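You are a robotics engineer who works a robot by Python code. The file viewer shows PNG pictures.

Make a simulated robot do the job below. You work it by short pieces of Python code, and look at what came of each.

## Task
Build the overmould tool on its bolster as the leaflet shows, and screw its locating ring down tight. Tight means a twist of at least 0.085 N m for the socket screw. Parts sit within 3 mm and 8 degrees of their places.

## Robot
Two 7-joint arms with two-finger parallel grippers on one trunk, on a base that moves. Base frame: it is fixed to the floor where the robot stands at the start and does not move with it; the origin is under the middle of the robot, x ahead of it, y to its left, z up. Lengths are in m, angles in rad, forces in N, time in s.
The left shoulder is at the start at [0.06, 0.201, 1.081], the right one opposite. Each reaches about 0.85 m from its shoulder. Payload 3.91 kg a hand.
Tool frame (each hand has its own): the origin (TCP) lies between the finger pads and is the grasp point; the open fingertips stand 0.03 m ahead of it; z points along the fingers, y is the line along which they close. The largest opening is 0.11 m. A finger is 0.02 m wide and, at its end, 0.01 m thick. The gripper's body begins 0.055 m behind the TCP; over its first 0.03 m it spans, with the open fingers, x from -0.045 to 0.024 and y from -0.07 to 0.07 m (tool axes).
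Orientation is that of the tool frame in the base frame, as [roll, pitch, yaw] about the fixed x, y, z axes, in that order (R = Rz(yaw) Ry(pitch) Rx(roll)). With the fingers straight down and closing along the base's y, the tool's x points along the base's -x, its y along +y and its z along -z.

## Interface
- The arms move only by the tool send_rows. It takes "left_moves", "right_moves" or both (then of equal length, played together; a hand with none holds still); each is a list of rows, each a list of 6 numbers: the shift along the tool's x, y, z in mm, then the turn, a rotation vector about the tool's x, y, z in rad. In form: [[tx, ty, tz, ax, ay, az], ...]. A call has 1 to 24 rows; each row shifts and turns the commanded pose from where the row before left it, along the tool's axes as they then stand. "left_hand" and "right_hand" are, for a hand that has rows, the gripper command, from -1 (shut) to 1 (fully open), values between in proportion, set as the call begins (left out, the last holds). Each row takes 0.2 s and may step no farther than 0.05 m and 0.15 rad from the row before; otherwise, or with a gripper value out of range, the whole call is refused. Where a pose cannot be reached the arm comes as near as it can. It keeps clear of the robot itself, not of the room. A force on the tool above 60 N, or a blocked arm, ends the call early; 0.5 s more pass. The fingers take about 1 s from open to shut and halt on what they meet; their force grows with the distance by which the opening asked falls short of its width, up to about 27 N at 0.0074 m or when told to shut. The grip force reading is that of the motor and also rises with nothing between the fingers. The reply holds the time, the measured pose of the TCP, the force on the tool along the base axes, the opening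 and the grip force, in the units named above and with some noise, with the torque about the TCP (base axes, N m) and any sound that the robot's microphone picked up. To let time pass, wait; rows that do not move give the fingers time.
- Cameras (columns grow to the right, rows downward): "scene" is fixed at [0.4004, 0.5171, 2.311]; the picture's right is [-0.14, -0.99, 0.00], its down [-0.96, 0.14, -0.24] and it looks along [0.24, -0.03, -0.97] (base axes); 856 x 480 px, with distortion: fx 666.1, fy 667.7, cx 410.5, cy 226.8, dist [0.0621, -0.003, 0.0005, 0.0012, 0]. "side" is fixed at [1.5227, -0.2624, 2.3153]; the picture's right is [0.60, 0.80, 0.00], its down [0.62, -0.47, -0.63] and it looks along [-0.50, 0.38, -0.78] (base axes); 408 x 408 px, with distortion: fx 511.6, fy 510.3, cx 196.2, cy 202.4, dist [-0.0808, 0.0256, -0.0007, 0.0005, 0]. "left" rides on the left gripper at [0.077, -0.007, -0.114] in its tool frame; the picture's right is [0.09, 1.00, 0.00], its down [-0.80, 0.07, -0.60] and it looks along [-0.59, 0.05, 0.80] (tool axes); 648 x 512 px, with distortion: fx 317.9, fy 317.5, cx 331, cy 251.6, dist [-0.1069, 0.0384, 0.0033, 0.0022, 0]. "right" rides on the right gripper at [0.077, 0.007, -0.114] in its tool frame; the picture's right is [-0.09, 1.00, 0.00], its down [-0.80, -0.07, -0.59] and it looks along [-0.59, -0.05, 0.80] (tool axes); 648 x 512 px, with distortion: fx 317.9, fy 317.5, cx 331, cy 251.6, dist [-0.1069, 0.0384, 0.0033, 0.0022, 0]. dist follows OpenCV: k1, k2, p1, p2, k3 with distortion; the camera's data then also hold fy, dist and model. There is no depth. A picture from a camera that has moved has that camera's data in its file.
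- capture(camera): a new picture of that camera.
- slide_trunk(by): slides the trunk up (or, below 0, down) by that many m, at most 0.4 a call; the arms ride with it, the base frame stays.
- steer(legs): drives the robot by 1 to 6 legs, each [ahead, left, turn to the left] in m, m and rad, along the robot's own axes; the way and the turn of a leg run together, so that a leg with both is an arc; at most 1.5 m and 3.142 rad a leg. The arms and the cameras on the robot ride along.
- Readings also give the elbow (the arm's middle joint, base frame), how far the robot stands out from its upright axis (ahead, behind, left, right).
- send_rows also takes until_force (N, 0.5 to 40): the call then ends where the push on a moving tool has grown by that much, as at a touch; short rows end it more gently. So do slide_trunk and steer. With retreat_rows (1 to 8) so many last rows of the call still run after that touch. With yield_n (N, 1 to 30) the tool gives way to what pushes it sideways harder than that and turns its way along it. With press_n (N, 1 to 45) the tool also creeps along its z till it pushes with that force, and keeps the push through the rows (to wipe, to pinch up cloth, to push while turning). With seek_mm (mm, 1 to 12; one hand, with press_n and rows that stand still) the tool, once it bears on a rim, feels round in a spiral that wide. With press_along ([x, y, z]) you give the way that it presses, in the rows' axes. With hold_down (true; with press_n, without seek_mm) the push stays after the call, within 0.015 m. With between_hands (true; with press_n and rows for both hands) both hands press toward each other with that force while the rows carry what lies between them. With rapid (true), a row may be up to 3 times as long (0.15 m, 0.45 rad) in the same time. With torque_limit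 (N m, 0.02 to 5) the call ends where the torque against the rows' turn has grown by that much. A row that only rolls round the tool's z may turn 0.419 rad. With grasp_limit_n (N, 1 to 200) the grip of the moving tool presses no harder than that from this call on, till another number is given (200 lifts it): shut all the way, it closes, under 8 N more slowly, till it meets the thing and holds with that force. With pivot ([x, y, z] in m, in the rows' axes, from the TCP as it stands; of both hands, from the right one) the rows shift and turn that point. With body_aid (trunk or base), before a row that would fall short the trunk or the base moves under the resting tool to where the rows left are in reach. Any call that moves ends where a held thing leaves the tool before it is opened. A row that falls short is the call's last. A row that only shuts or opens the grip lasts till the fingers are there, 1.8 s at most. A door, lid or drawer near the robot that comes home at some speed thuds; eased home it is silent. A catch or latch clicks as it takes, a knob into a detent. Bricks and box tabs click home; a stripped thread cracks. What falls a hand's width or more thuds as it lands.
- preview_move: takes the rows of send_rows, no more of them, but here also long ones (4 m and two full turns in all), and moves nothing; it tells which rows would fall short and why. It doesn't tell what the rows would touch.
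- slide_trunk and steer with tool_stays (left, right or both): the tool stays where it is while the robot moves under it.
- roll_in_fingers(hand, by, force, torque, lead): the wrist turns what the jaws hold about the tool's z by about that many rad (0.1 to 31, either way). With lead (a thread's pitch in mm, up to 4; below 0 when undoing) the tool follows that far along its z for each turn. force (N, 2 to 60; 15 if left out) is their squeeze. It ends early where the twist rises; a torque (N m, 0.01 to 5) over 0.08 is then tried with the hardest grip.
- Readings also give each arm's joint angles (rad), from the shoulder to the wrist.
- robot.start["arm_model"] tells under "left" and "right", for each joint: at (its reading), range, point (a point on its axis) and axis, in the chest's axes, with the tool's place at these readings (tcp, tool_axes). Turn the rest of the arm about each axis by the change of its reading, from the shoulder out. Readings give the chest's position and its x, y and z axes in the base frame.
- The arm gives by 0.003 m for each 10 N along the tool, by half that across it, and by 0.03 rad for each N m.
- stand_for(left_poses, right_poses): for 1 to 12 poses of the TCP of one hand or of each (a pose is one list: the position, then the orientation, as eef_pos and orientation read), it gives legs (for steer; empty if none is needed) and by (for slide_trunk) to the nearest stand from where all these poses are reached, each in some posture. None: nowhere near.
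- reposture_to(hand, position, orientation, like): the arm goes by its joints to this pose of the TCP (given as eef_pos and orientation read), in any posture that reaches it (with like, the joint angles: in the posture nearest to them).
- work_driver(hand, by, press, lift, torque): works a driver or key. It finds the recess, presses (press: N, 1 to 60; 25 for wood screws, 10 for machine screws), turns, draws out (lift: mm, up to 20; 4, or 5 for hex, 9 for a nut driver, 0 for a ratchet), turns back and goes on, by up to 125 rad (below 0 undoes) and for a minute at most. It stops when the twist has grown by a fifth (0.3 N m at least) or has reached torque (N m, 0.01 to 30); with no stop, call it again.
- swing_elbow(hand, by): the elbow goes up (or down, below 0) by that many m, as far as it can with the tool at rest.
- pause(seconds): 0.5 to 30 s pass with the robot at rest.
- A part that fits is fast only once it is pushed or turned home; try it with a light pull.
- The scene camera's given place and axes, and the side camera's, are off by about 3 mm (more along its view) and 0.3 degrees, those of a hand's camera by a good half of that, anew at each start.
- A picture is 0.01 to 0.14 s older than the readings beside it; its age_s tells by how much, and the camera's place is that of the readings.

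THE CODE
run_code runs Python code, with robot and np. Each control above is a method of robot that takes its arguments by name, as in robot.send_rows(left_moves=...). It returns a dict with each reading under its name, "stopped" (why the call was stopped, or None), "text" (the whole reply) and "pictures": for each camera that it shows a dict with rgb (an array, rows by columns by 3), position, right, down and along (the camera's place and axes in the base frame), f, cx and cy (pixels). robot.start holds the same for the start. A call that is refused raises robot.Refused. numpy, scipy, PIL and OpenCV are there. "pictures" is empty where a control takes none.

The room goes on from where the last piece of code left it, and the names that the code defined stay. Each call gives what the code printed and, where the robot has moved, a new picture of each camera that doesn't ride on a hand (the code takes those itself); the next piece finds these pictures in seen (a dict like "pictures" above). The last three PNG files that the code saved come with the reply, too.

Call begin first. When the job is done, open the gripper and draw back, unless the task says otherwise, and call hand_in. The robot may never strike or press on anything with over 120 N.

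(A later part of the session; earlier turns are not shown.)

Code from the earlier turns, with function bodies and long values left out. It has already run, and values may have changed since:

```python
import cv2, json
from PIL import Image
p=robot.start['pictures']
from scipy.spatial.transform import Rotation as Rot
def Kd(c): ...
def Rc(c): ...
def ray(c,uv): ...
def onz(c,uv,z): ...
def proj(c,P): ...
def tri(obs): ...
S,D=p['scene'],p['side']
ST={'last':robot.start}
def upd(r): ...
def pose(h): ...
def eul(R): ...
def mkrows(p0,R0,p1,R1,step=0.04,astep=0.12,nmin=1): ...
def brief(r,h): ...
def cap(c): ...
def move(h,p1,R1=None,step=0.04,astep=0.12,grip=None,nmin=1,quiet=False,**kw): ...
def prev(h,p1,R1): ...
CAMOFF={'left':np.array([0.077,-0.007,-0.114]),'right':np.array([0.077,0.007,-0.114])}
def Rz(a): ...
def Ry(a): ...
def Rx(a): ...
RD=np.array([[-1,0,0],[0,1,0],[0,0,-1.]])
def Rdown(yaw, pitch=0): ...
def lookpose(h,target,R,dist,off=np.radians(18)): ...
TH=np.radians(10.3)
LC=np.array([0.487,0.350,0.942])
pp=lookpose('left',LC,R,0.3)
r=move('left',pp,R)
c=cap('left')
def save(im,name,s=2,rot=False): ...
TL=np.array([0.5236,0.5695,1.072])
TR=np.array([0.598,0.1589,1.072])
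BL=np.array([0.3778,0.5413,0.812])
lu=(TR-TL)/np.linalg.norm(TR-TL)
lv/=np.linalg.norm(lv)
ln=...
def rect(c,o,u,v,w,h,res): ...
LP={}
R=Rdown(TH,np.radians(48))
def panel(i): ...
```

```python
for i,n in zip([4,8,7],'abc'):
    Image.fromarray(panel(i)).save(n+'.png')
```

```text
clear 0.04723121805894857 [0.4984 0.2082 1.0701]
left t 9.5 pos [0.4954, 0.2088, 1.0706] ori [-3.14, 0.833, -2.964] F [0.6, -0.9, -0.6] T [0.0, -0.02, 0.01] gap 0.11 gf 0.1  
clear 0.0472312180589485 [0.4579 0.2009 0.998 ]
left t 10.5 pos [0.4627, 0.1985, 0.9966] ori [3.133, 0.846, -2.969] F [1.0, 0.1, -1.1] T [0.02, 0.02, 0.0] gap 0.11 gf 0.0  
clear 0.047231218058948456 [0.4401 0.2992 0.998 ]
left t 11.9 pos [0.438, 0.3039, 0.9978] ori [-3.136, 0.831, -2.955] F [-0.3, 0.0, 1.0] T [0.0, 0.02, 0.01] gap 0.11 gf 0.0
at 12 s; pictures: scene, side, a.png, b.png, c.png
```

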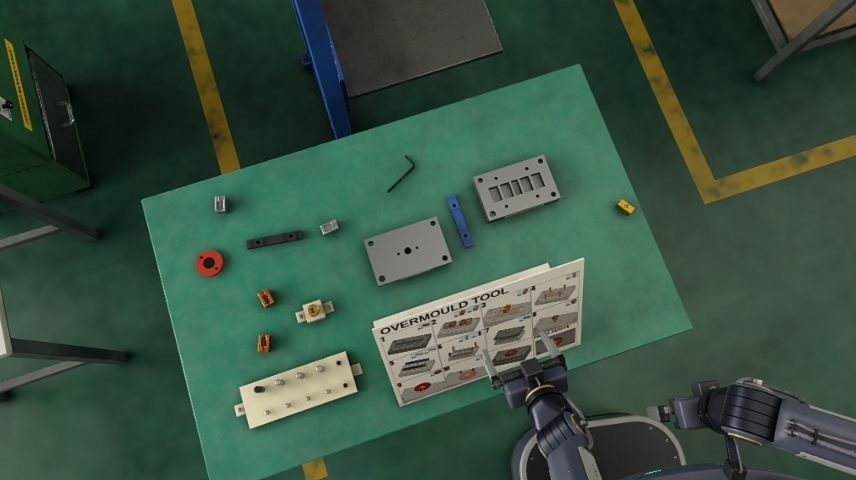

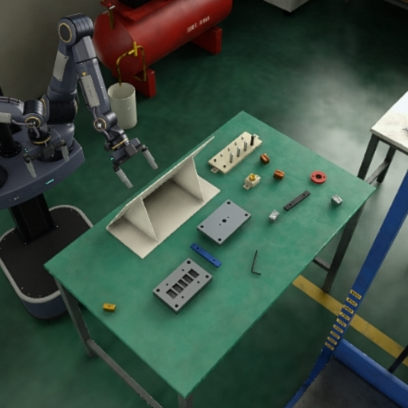

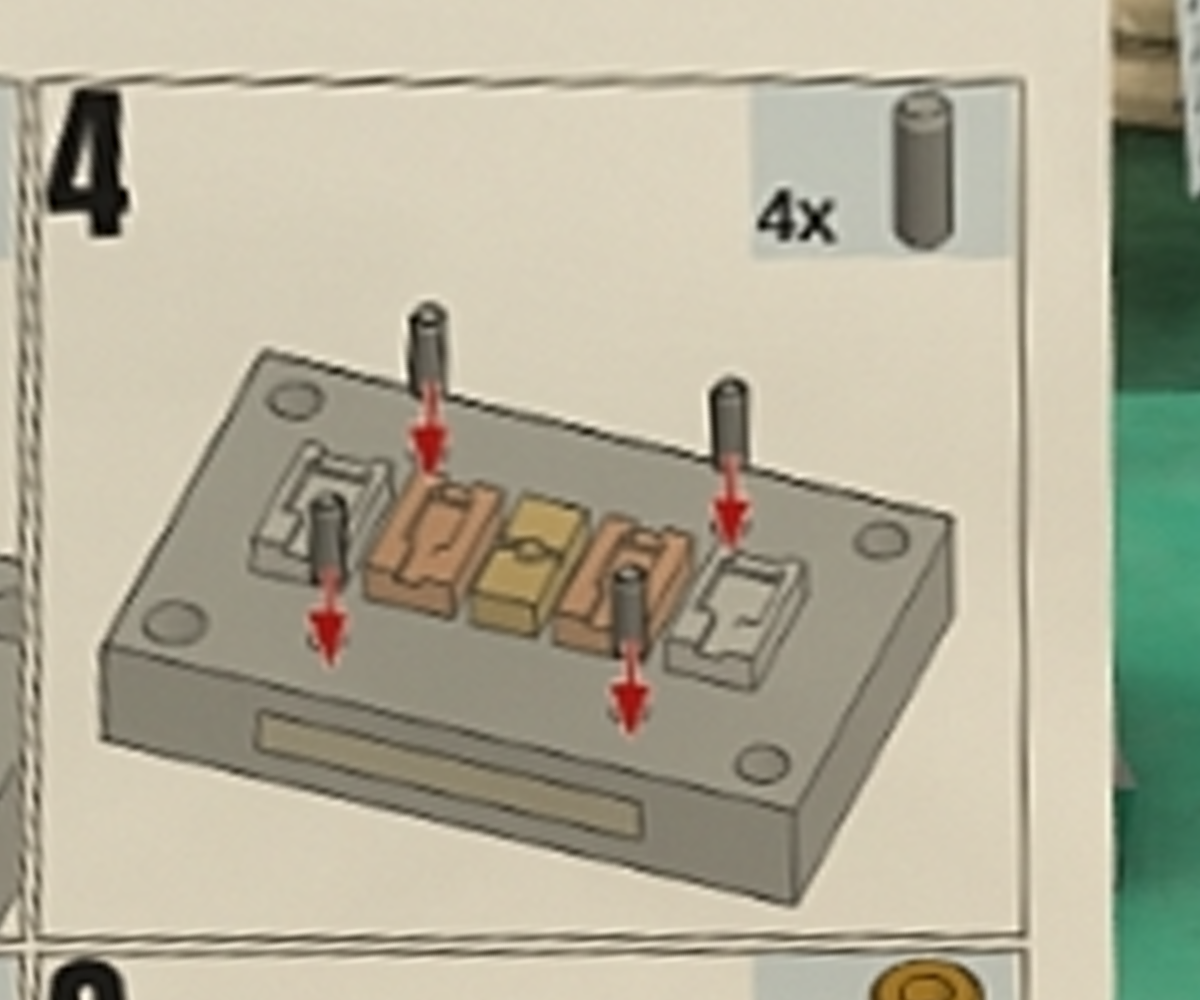

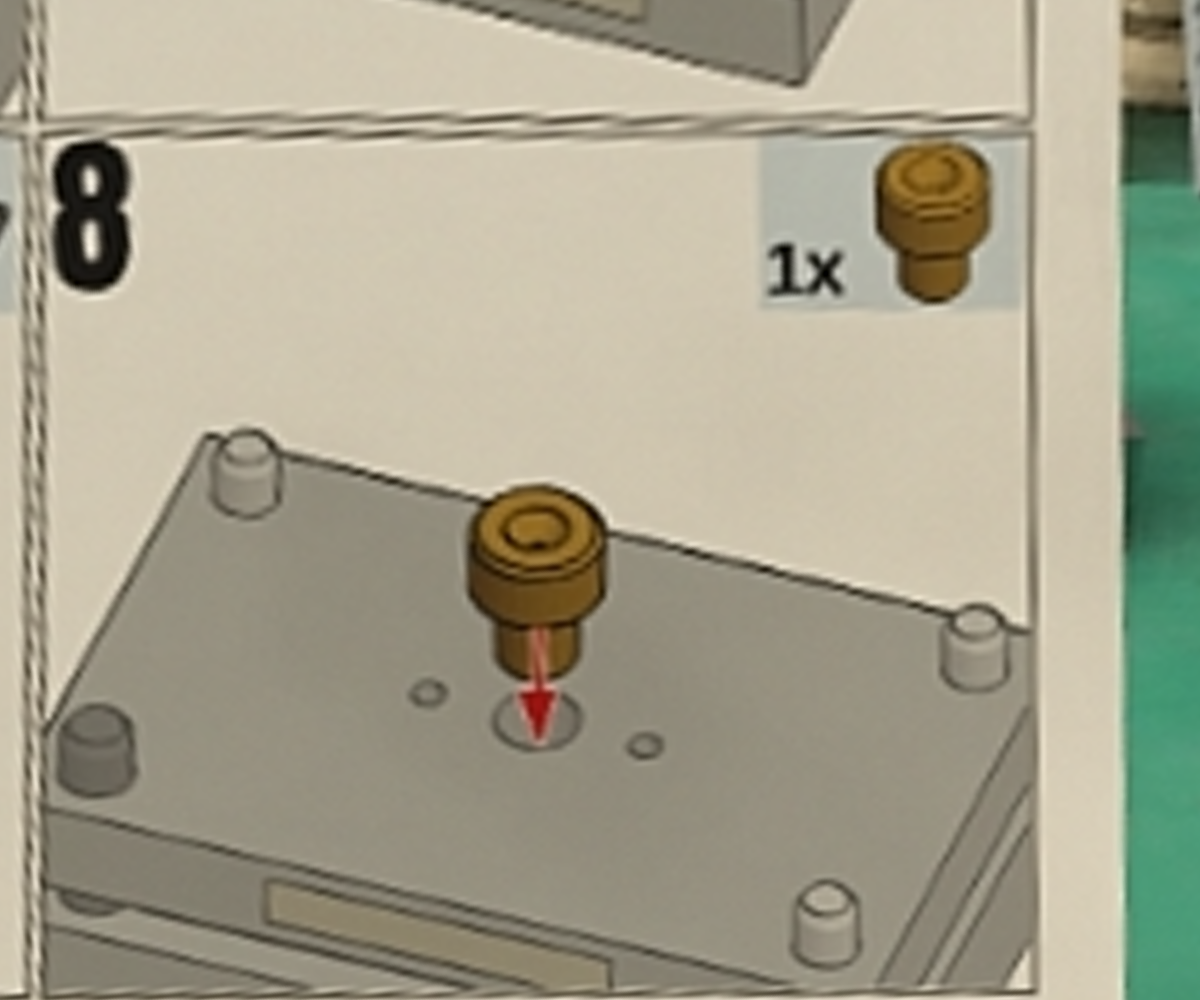

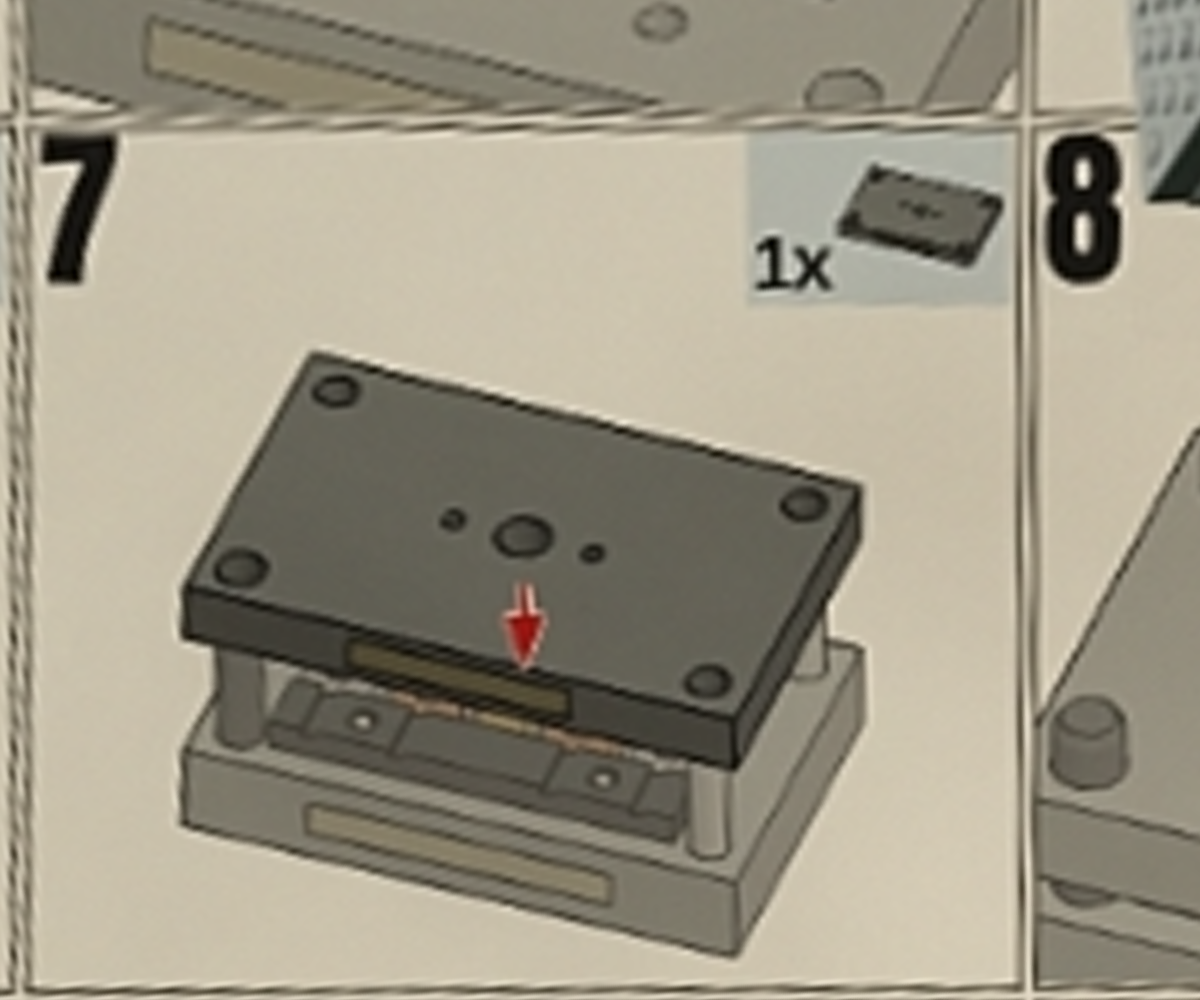

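```python
for i,n in zip([6,5,9],'abc'):
    Image.fromarray(panel(i)).save(n+'.png')
```

```text
clear 0.04723121805894844 [0.4222 0.3976 0.998 ]
left t 14.0 pos [0.4229, 0.3966, 0.9978] ori [3.141, 0.841, -2.961] F [0.1, 0.0, 0.6] T [0.01, 0.03, 0.01] gap 0.11 gf 0.1  
clear 0.04723121805894851 [0.4044 0.496  0.998 ]
left t 15.3 pos [0.4035, 0.4963, 0.9985] ori [3.141, 0.841, -2.962] F [-0.5, 0.6, 0.2] T [-0.01, 0.0, 0.0] gap 0.11 gf 0.1  
clear 0.04723121805894853 [0.3639 0.4887 0.926 ]
left t 16.7 pos [0.365, 0.4885, 0.9261] ori [3.141, 0.838, -2.969] F [0.5, -0.5, 0.6] T [-0.01, -0.02, 0.01] gap 0.11 gf 0.1
at 17 s; pictures: scene, side, a.png, b.png, c.png
```

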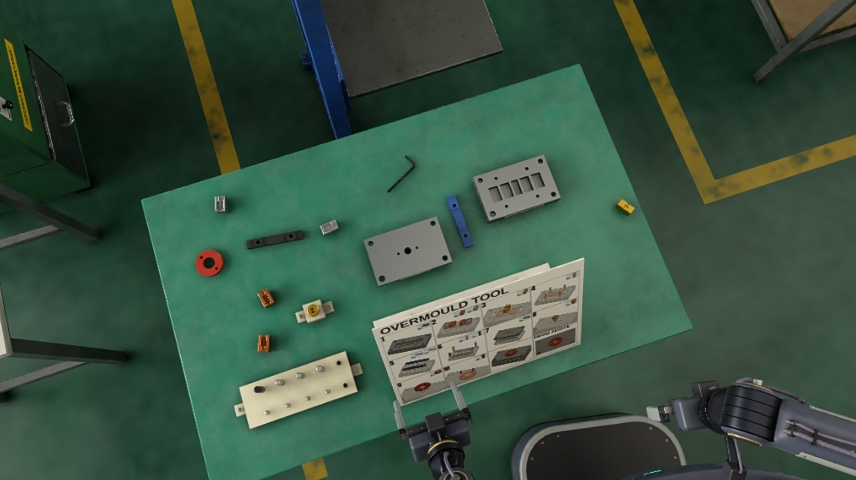

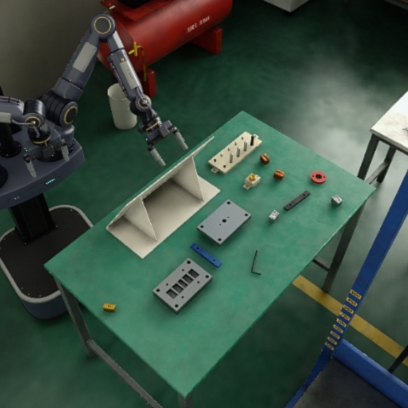

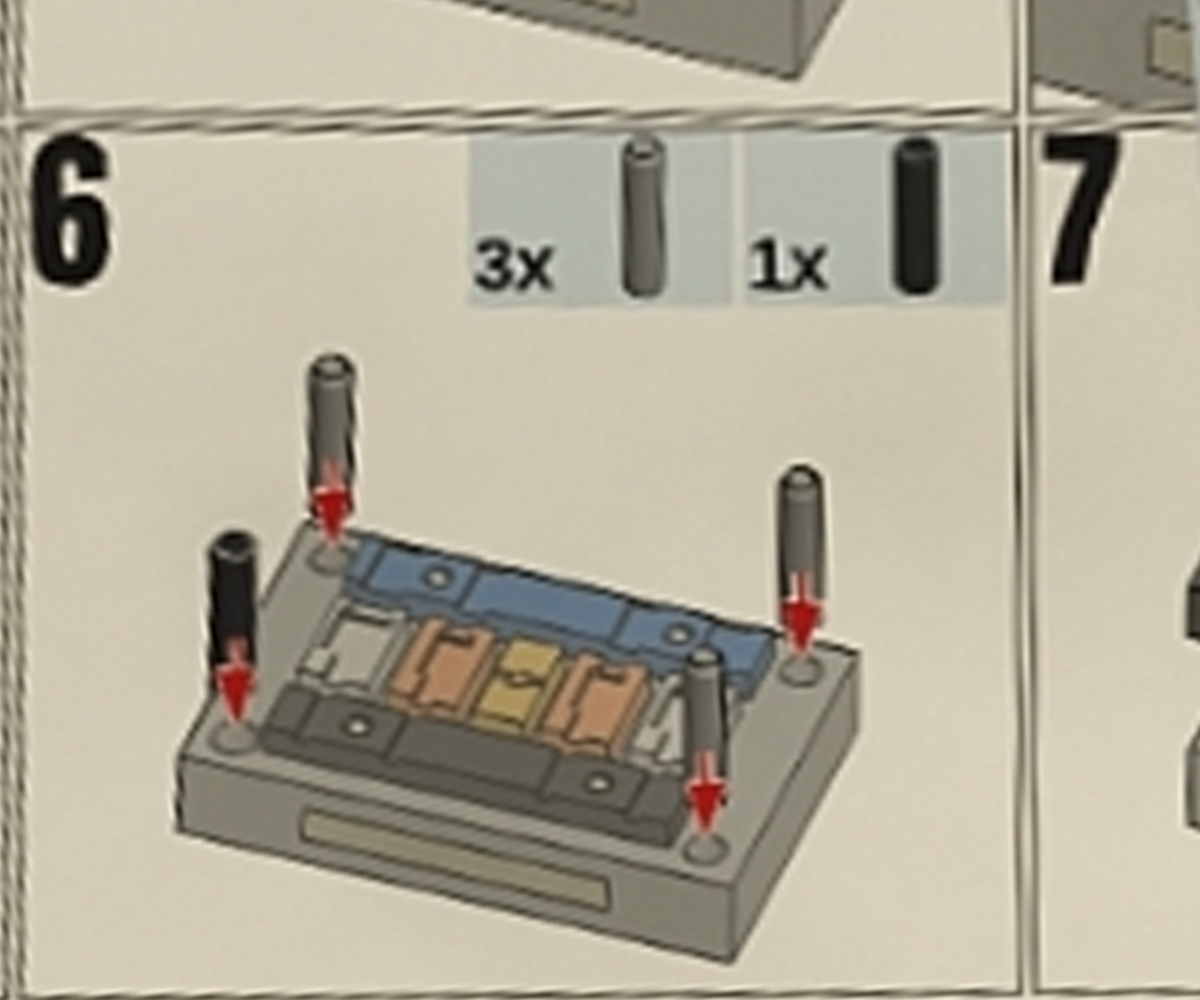

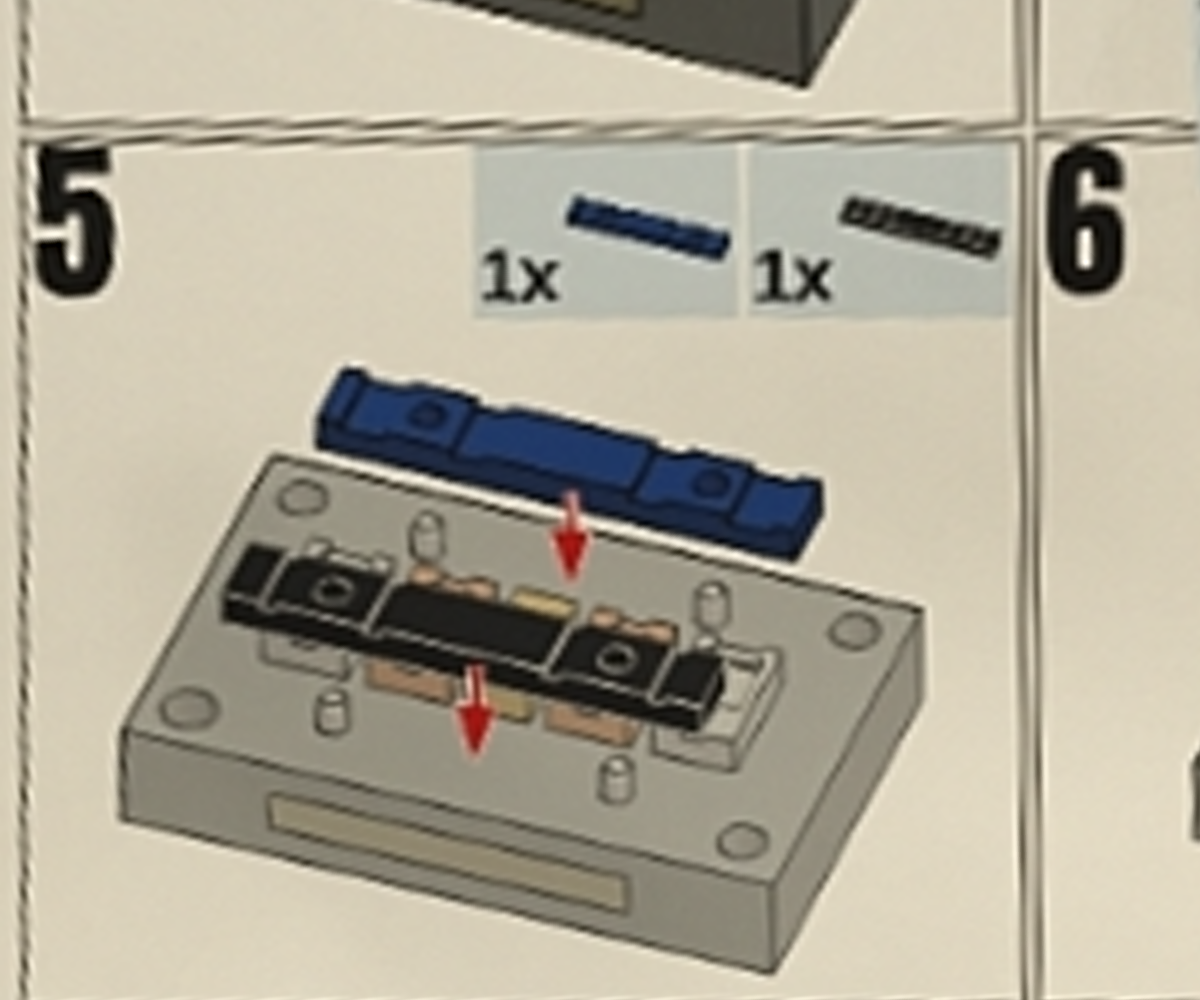

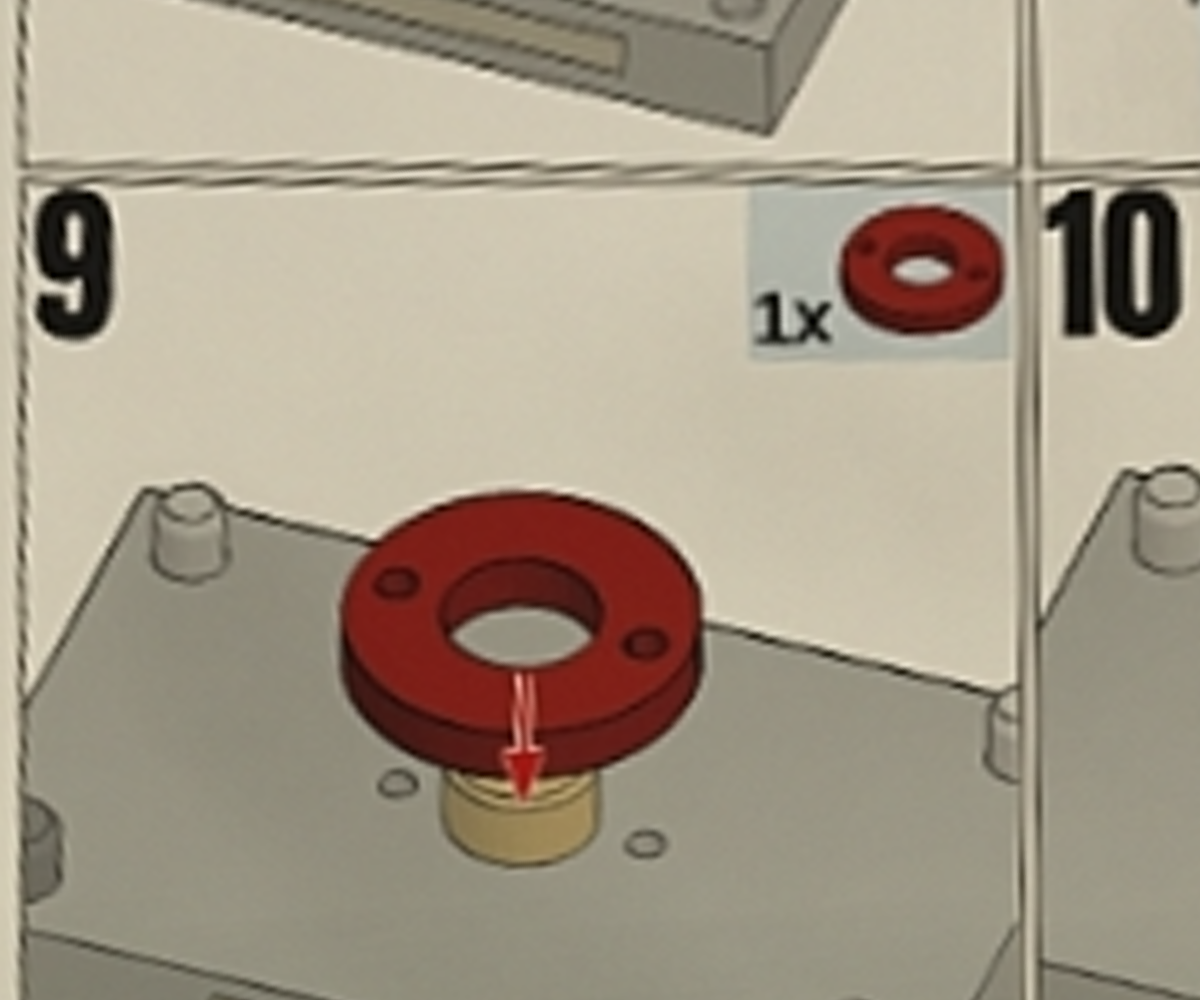

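```python
for i,n in zip([10,11,12],'abc'):
    Image.fromarray(panel(i)).save(n+'.png')
print(ST['last']['text'])
```

```text
clear 0.047231218058948476 [0.3817 0.3903 0.926 ]
left t 18.0 pos [0.3803, 0.3889, 0.9255] ori [3.138, 0.837, -2.96] F [-0.3, 0.5, 0.1] T [0.02, 0.02, 0.02] gap 0.11 gf 0.1  
clear 0.047231218058948476 [0.3995 0.2919 0.926 ]
left t 19.2 pos [0.3991, 0.2932, 0.9261] ori [3.139, 0.837, -2.958] F [0.3, -0.7, -0.1] T [-0.02, -0.03, 0.02] gap 0.11 gf 0.0  
clear 0.047231218058948504 [0.4174 0.1935 0.926 ]
left t 20.4 pos [0.4166, 0.194, 0.9254] ori [-3.14, 0.835, -2.969] F [-0.1, -0.1, 0.0] T [0.03, 0.04, 0.01] gap 0.11 gf 0.1  
t: 20.4
left_eef_pos: [0.4166, 0.194, 0.9254]
left_orientation: [-3.14, 0.835, -2.969]
left_force: [-0.1, -0.1, 0.0]
left_ft_torque: [0.03, 0.04, 0.01]
left_finger_gap: 0.11
left_grasp_force: 0.1
left_joint angles: [0.845, 1.07, 1.147, 2.492, -2.41, 1.482, 1.887]
left_elbow: [0.2597, 0.4643, 1.1565]
right_eef_pos: [0.3054, 0.0452, 1.0999]
right_orientation: [-3.141, -0.002, -3.141]
right_force: [-0.2, -0.5, 0.4]
right_ft_torque: [0.01, 0.0, 0.02]
right_finger_gap: 0.1101
right_grasp_force: 0.1
right_joint angles: [-0.717, 0.429, 0.239, 1.761, -0.314, 1.269, 1.091]
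right_elbow: [0.1695, -0.2206, 1.398]
left joints allow a turn about the tool's z of: [6.109, -1.92]
trunk travel left (down, up): [-0.525, 0.065]
robot x, y, heading: [-0.0023, -0.0023, 0.001]
stands out: [0.456, 0.287, 0.54, 0.298]
chest position: [0.0018, 0.002, 1.0779]
chest axes: [[1.0, 0.0002, -0.0016], [-0.0002, 1.0, -0.0008], [0.0016, 0.0008, 1.0]]
at 20 s; pictures: scene, side, a.png, b.png, c.png
```

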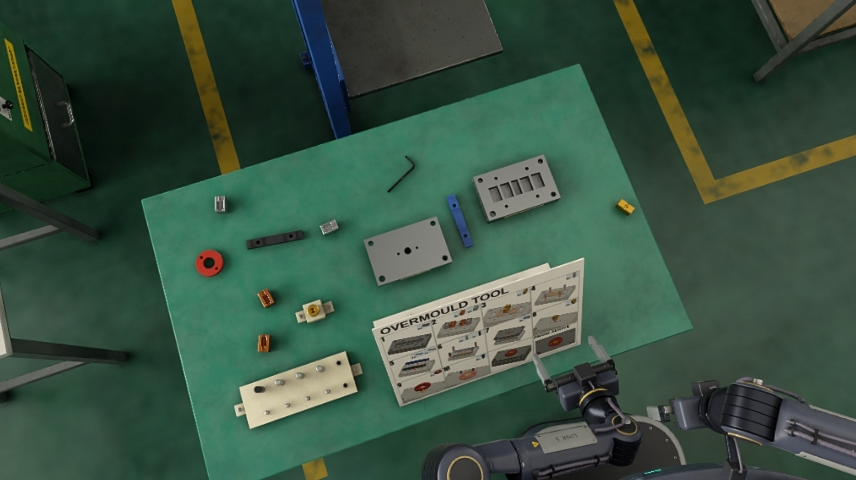

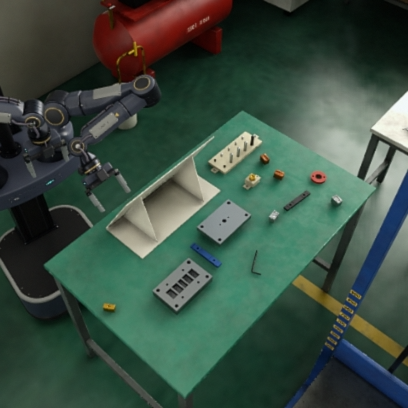

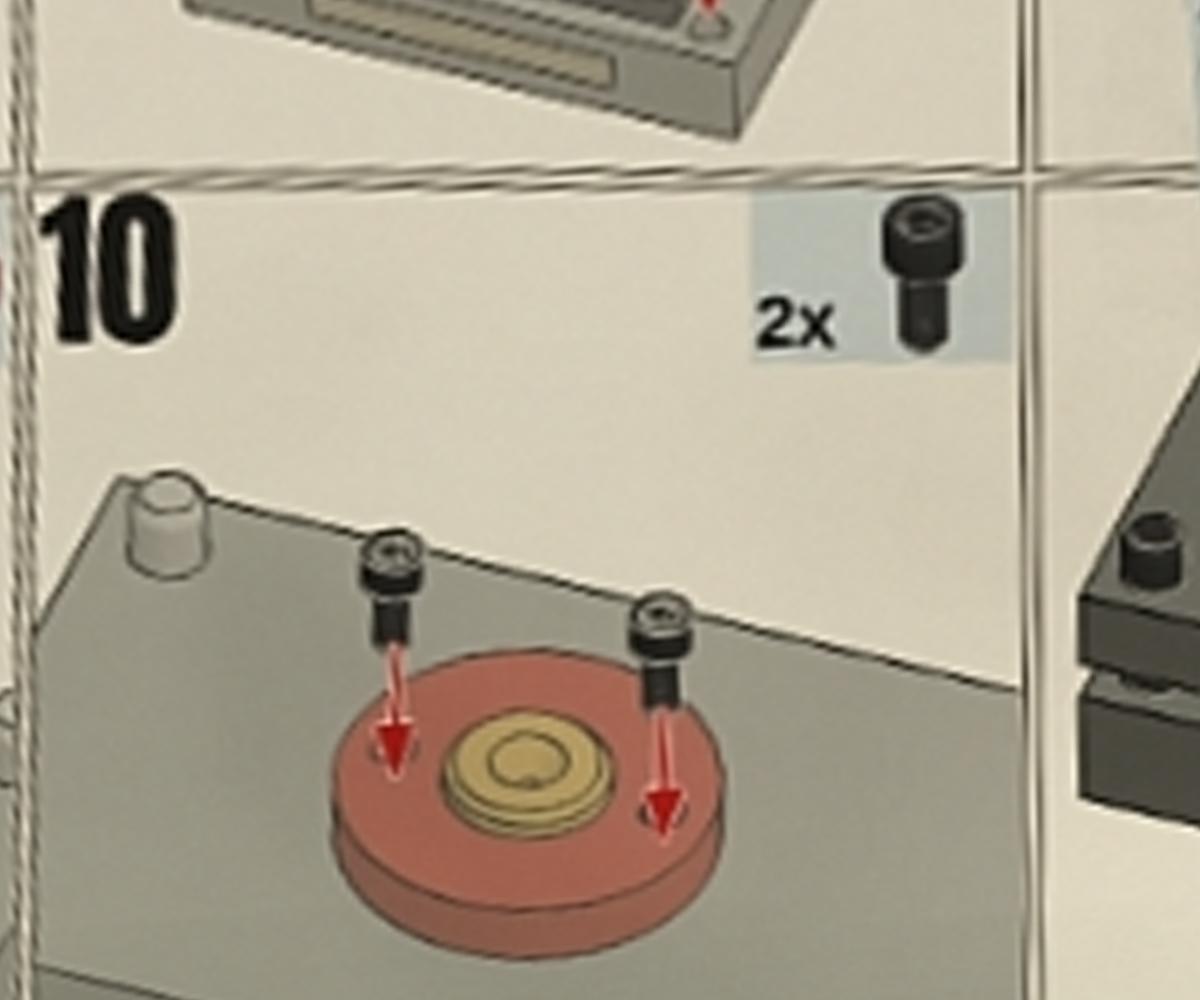

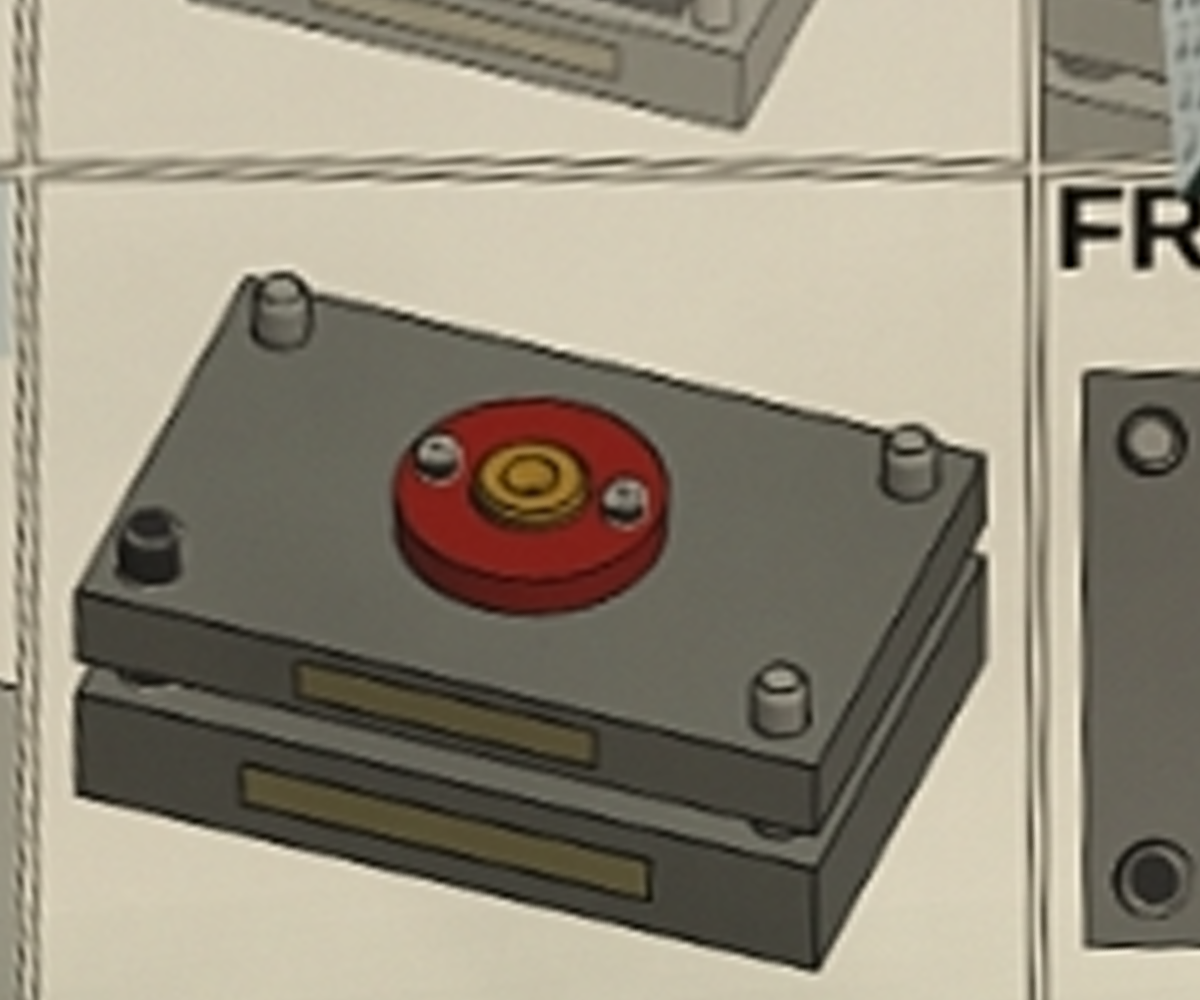

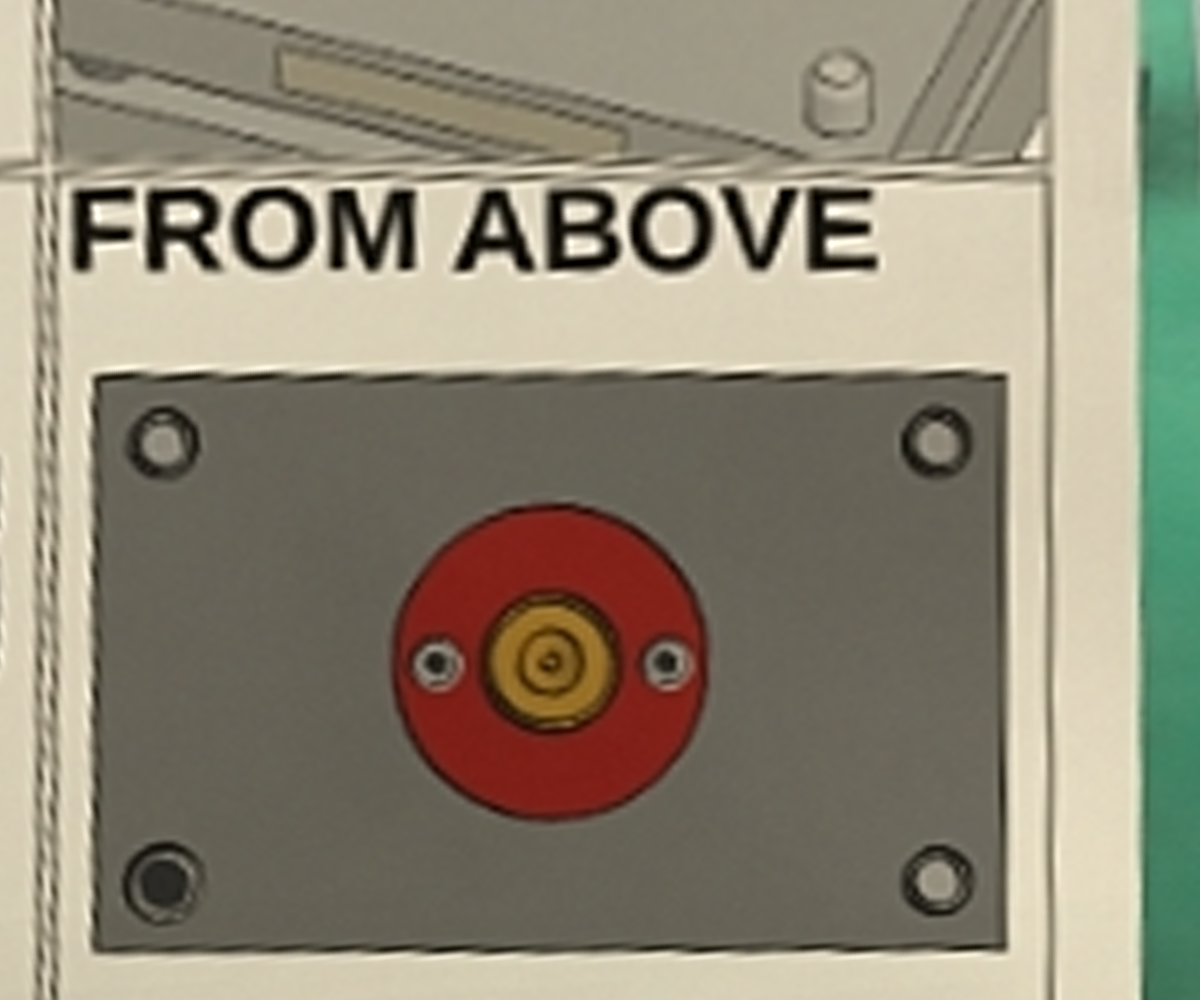

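```python
AM=robot.start['arm_model']
def fk(h,q,chest=None):
    m=AM[h]; T=np.eye(4); pts=[]; axs=[]
    for i in range(7):
        a=np.array(m['axis'][i]);a=a/np.linalg.norm(a); pt=np.array(m['point'][i])
        pts.append(T[:3,:3]@pt+T[:3,3]); axs.append(T[:3,:3]@a)
        Ri=Rot.from_rotvec(a*(q[i]-m['at'][i])).as_matrix()
        Ti=np.eye(4);Ti[:3,:3]=Ri;Ti[:3,3]=pt-Ri@pt; T=T@Ti
    tcp=T[:3,:3]@np.array(m['tcp'])+T[:3,3]; Rt=T[:3,:3]@np.array(m['tool_axes']).T
    if chest is None: chest=(np.array(ST['last']['chest position']),np.array(ST['last']['chest axes']).T)
    cp,cR=chest
    return np.array(pts)@cR.T+cp, np.array(axs)@cR.T, cR@tcp+cp, cR@Rt
print(fk('left',ST['last']['left_joint angles']))
r=move('left',[0.36,0.36,1.05],Rdown(TH,0.6),step=0.03); print(r['left_joint angles'],r['left_elbow'])
r=upd(robot.reposture_to(hand='left',position=[0.30,0.42,1.12],orientation=eul(Rdown(0)),like=[0.9,0,0,1.8,0,1.1,-0.9])); print(r['text'])
print('base front',onz(S,[(600,415),(513,470),(686,440)],0.3))
```

```text
(array([[0.0607, 0.147 , 0.927 ],
       [0.0608, 0.2022, 1.0781],
       [0.1198, 0.2814, 1.1011],
       [0.2575, 0.4662, 1.1545],
       [0.2604, 0.3707, 1.1255],
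       [0.2663, 0.1677, 1.0639],
       [0.3174, 0.177 , 1.0171]]), array([[ 0.0006,  0.3425,  0.9395],
       [-0.7483,  0.6234, -0.2268],
       [-0.5822, -0.781 , -0.2259],
       [-0.0179,  0.29  , -0.9569],
       [-0.028 ,  0.9565,  0.2904],
       [ 0.681 , -0.1944,  0.706 ],
       [-0.7313, -0.1318,  0.6692]]), array([0.4161, 0.1948, 0.9267]), array([[-0.6587, -0.1766,  0.7313],
       [-0.1176,  0.9843,  0.1318],
       [-0.7431,  0.0008, -0.6692]]))
left t 23.2 pos [0.3612, 0.3606, 1.0518] ori [-3.139, 0.603, -2.962] F [0.5, 0.3, -0.7] T [0.01, 0.0, -0.05] gap 0.11 gf 0.0  
[1.923, 0.798, 2.11, 2.288, -1.405, 1.114, 0.812] [-0.0242, 0.4956, 1.2246]
t: 26.4
left_eef_pos: [0.3017, 0.419, 1.1195]
left_orientation: [-3.137, 0.003, -3.139]
left_force: [-0.4, 0.1, 0.8]
left_ft_torque: [0.01, 0.0, -0.02]
left_finger_gap: 0.11
left_grasp_force: 0.0
left_joint angles: [1.014, -0.147, 0.475, 1.796, -0.237, 1.3, -0.492]
left_elbow: [0.033, 0.2773, 1.4103]
right_eef_pos: [0.3053, 0.0452, 1.0999]
right_orientation: [-3.141, -0.002, -3.141]
right_force: [-0.9, -0.2, 1.0]
right_ft_torque: [0.04, -0.01, -0.05]
right_finger_gap: 0.1101
right_grasp_force: 0.1
right_joint angles: [-0.716, 0.433, 0.239, 1.765, -0.316, 1.262, 1.091]
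right_elbow: [0.1665, -0.2209, 1.3992]
trunk travel left (down, up): [-0.525, 0.065]
robot x, y, heading: [-0.0023, -0.0023, 0.001]
stands out: [0.356, 0.287, 0.49, 0.298]
chest position: [0.0011, 0.0008, 1.0796]
chest axes: [[1.0, 0.0, -0.0009], [0.0, 1.0, -0.0008], [0.0009, 0.0008, 1.0]]
base front [[ 0.2651 -0.0143  0.3   ]
 [ 0.1529  0.26    0.3   ]
 [ 0.168  -0.2386  0.3   ]]
at 26 s; pictures: scene, side
```

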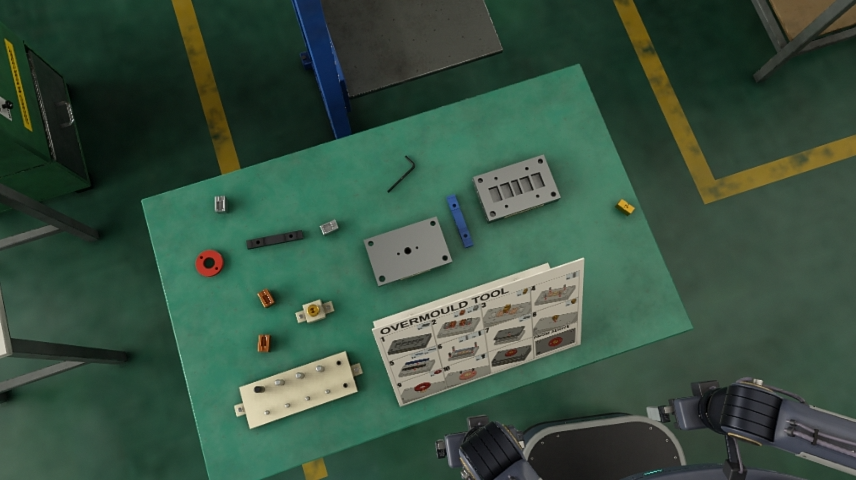

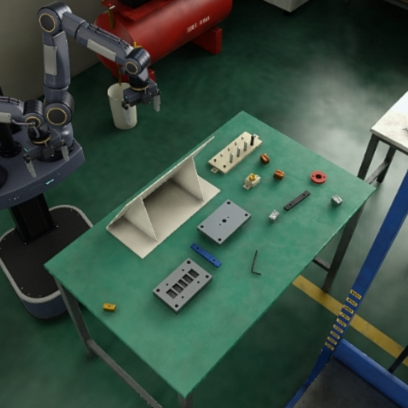

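```python
S=seen['scene'];D=seen['side']
print(tri([(S,(652,473)),(D,(49.7,181.7))]))
save(D['rgb'][100:330,0:130],'a.png',5)
save(S['rgb'][390:480,490:780],'b.png',5)
T0=np.array([0.4565,-0.115,0]); RT=Rz(TH)
def tw(a,b,z=0): return T0+RT@np.array([a,b,z])
def wt(p): return RT.T@(np.array(p)-T0)
r=robot.stand_for(left_poses=[list(tw(0.594,0.913,0.85))+eul(Rdown(TH))]); print(r)
r=robot.stand_for(right_poses=[list(tw(0.417,0.257,0.87))+eul(Rdown(TH))]); print(r)
r=robot.stand_for(right_poses=[list(tw(0.537,0.492,0.84))+eul(Rdown(TH))]); print(r)
```

```text
(array([0.1825, 0.0602, 0.8763]), [array([-0. , -0.1]), array([0., 0.])])
{'stopped': None, 'text': 'legs: [[0.3, 0.525, 0.0], [0.0, 0.0, -0.524]]\nby: -0.2', 'legs': [[0.3, 0.525, 0.0], [0.0, 0.0, -0.524]], 'by': -0.2, 'pictures': {}}
{'stopped': None, 'text': 'legs: [[0.225, 0.225, 0.0], [0.0, 0.0, 0.262]]\nby: 0.0', 'legs': [[0.225, 0.225, 0.0], [0.0, 0.0, 0.262]], 'by': 0.0, 'pictures': {}}
{'stopped': None, 'text': 'legs: [[0.3, 0.45, 0.0], [0.0, 0.0, 0.524]]\nby: -0.2', 'legs': [[0.3, 0.45, 0.0], [0.0, 0.0, 0.524]], 'by': -0.2, 'pictures': {}}
at 26 s; pictures: scene, side, a.png, b.png
```

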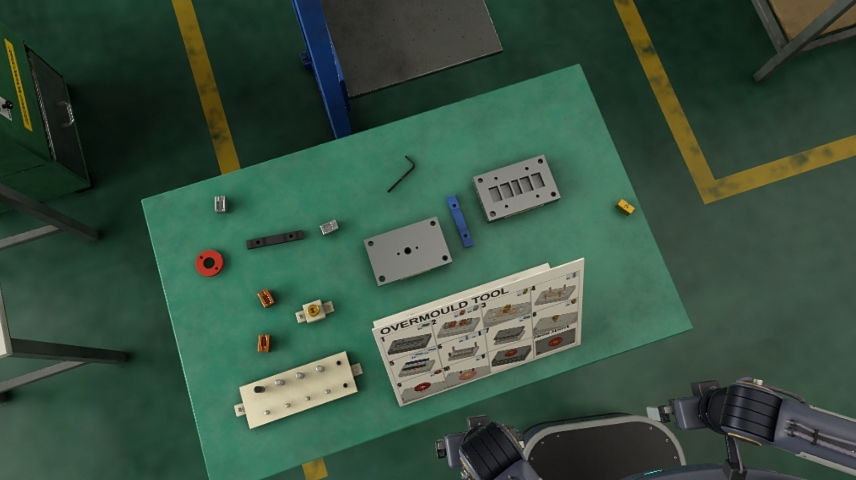

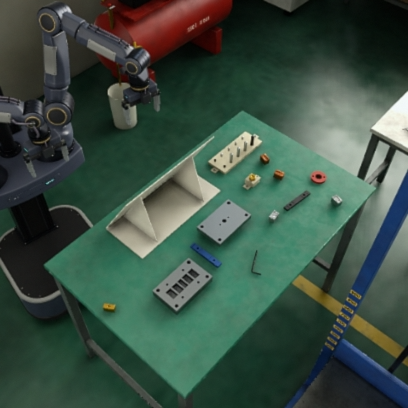

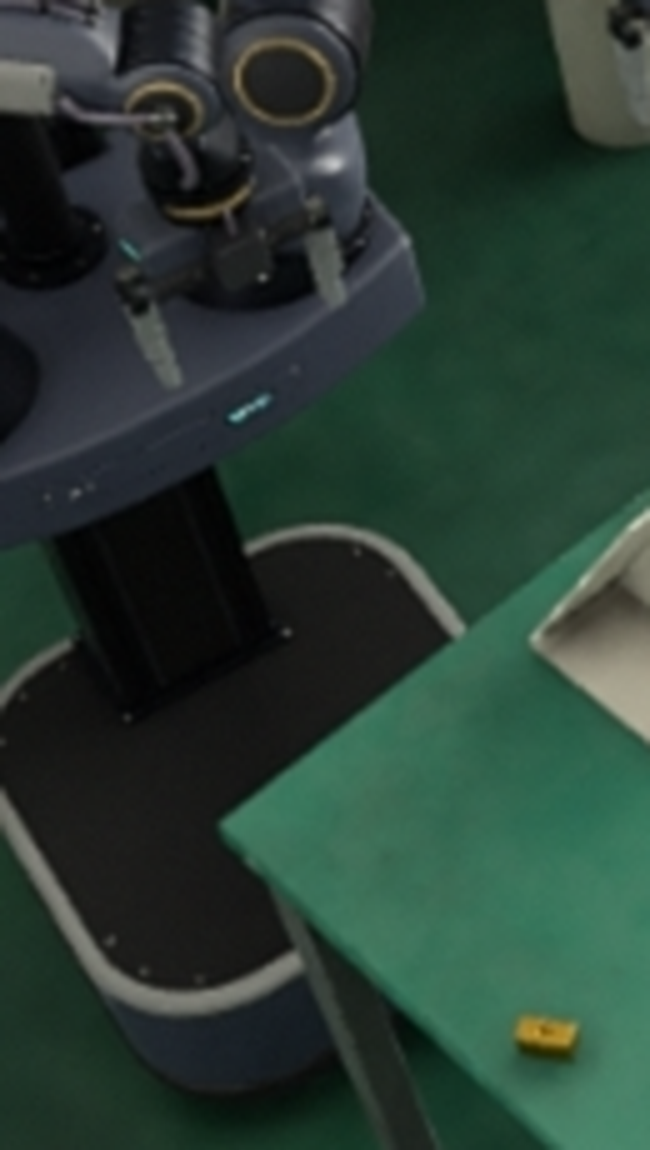

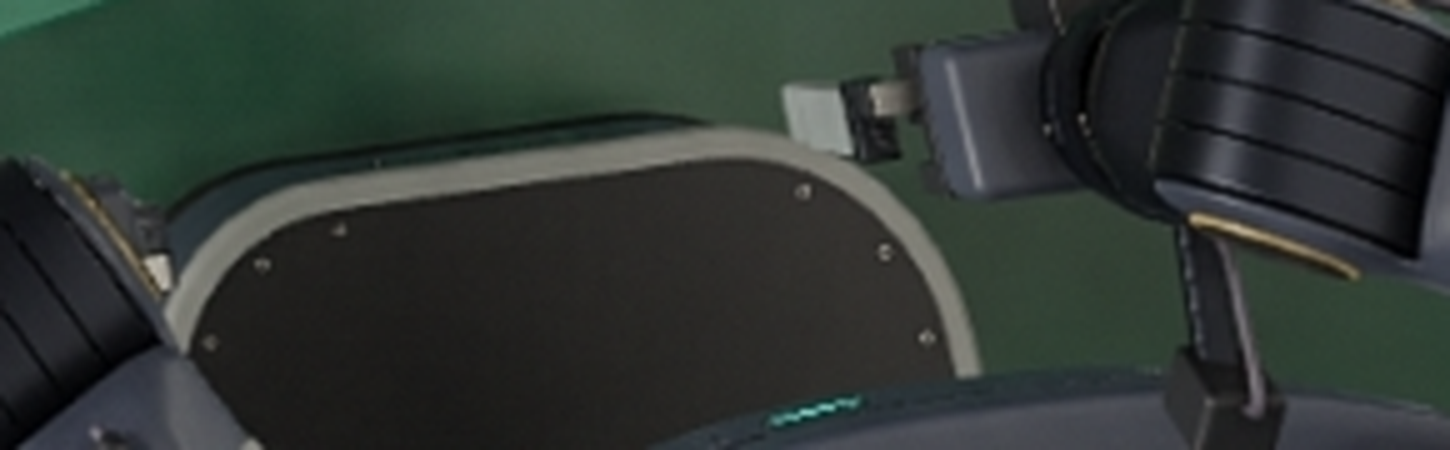

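```python
print('leg R',wt(onz(p['right'],[(301,105)],0)[0]),wt(onz(p['left'],[(155,130)],0)[0]),'leg L',wt(onz(p['left'],[(435,97)],0)[0]))
print('base pts',onz(p['left'],[(120,74),(180,70),(224,20)],0.27), onz(p['right'],[(300,38),(218,5),(396,5)],0.27))
print('base scr',tri([(S,(490+803/5,390+191/5)),(D,(200/5,100+979/5))]),tri([(S,(490+927/5,390+338/5)),(D,(110/5,100+941/5))]))
r=upd(robot.slide_trunk(by=0.06)); print(r['text'])
r=upd(robot.reposture_to(hand='right',position=[0.20,-0.48,1.20],orientation=eul(Rdown(0)),like=[-1.0,0,0.1,1.7,0.15,1.1,1.1])); print(r['text'])
```

```text
leg R [0.0057 0.0372 0.    ] [0.0146 0.0483 0.    ] leg L [0.0041 1.0671 0.    ]
base pts [[0.2363 0.0146 0.27  ]
 [0.2192 0.1782 0.27  ]
 [0.1022 0.3024 0.27  ]] [[ 0.2398 -0.0292  0.27  ]
 [ 0.1466 -0.2204  0.27  ]
 [ 0.1892  0.2135  0.27  ]]
base scr (array([ 0.2095, -0.1574,  0.2671]), [array([-0.7, -0.4]), array([-0.4, -0. ])]) (array([ 0.1231, -0.2072,  0.2666]), [array([-0.9, -0.5]), array([-0.5, -0.1])])
t: 27.8
left_eef_pos: [0.3009, 0.42, 1.1788]
left_orientation: [-3.139, 0.0, -3.138]
left_force: [0.2, -0.4, -0.2]
left_ft_torque: [-0.03, -0.01, -0.01]
left_finger_gap: 0.11
left_grasp_force: 0.0
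left_joint angles: [0.942, -0.141, 0.415, 1.792, -0.251, 1.306, -0.48]
left_elbow: [0.0336, 0.2771, 1.4653]
right_eef_pos: [0.3061, 0.0447, 1.1605]
right_orientation: [-3.141, -0.002, 3.14]
right_force: [0.9, -0.1, 0.4]
right_ft_torque: [-0.02, -0.01, 0.02]
right_finger_gap: 0.1101
right_grasp_force: 0.0
right_joint angles: [-0.716, 0.435, 0.237, 1.765, -0.316, 1.264, 1.091]
right_elbow: [0.1677, -0.2211, 1.4616]
trunk travel left (down, up): [-0.585, 0.005]
robot x, y, heading: [-0.0023, -0.0023, 0.001]
stands out: [0.357, 0.287, 0.49, 0.298]
chest position: [0.0013, 0.0019, 1.1387]
chest axes: [[1.0, 0.0, -0.0011], [0.0, 1.0, -0.0009], [0.0011, 0.0009, 1.0]]
t: 31.2
left_eef_pos: [0.2991, 0.418, 1.1809]
left_orientation: [-3.141, 0.001, -3.138]
left_force: [0.1, 0.6, 0.5]
left_ft_torque: [-0.01, -0.01, -0.02]
left_finger_gap: 0.11
left_grasp_force: 0.1
left_joint angles: [0.942, -0.14, 0.415, 1.794, -0.251, 1.304, -0.48]
left_elbow: [0.0338, 0.2787, 1.4691]
right_eef_pos: [0.2007, -0.4799, 1.1999]
right_orientation: [3.141, -0.002, -3.141]
right_force: [0.4, -0.2, -0.4]
right_ft_torque: [-0.01, 0.02, 0.01]
right_finger_gap: 0.1101
right_grasp_force: 0.0
right_joint angles: [-0.757, -0.703, -0.806, 1.785, -0.867, 1.812, -0.159]
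right_elbow: [-0.0979, -0.4299, 1.3318]
trunk travel left (down, up): [-0.585, 0.005]
robot x, y, heading: [-0.0023, -0.0023, 0.001]
stands out: [0.35, 0.287, 0.489, 0.55]
chest position: [0.0004, -0.0, 1.1411]
chest axes: [[1.0, 0.0, -0.0003], [0.0, 1.0, 0.0004], [0.0003, -0.0004, 1.0]]
at 31 s; pictures: scene, side
```

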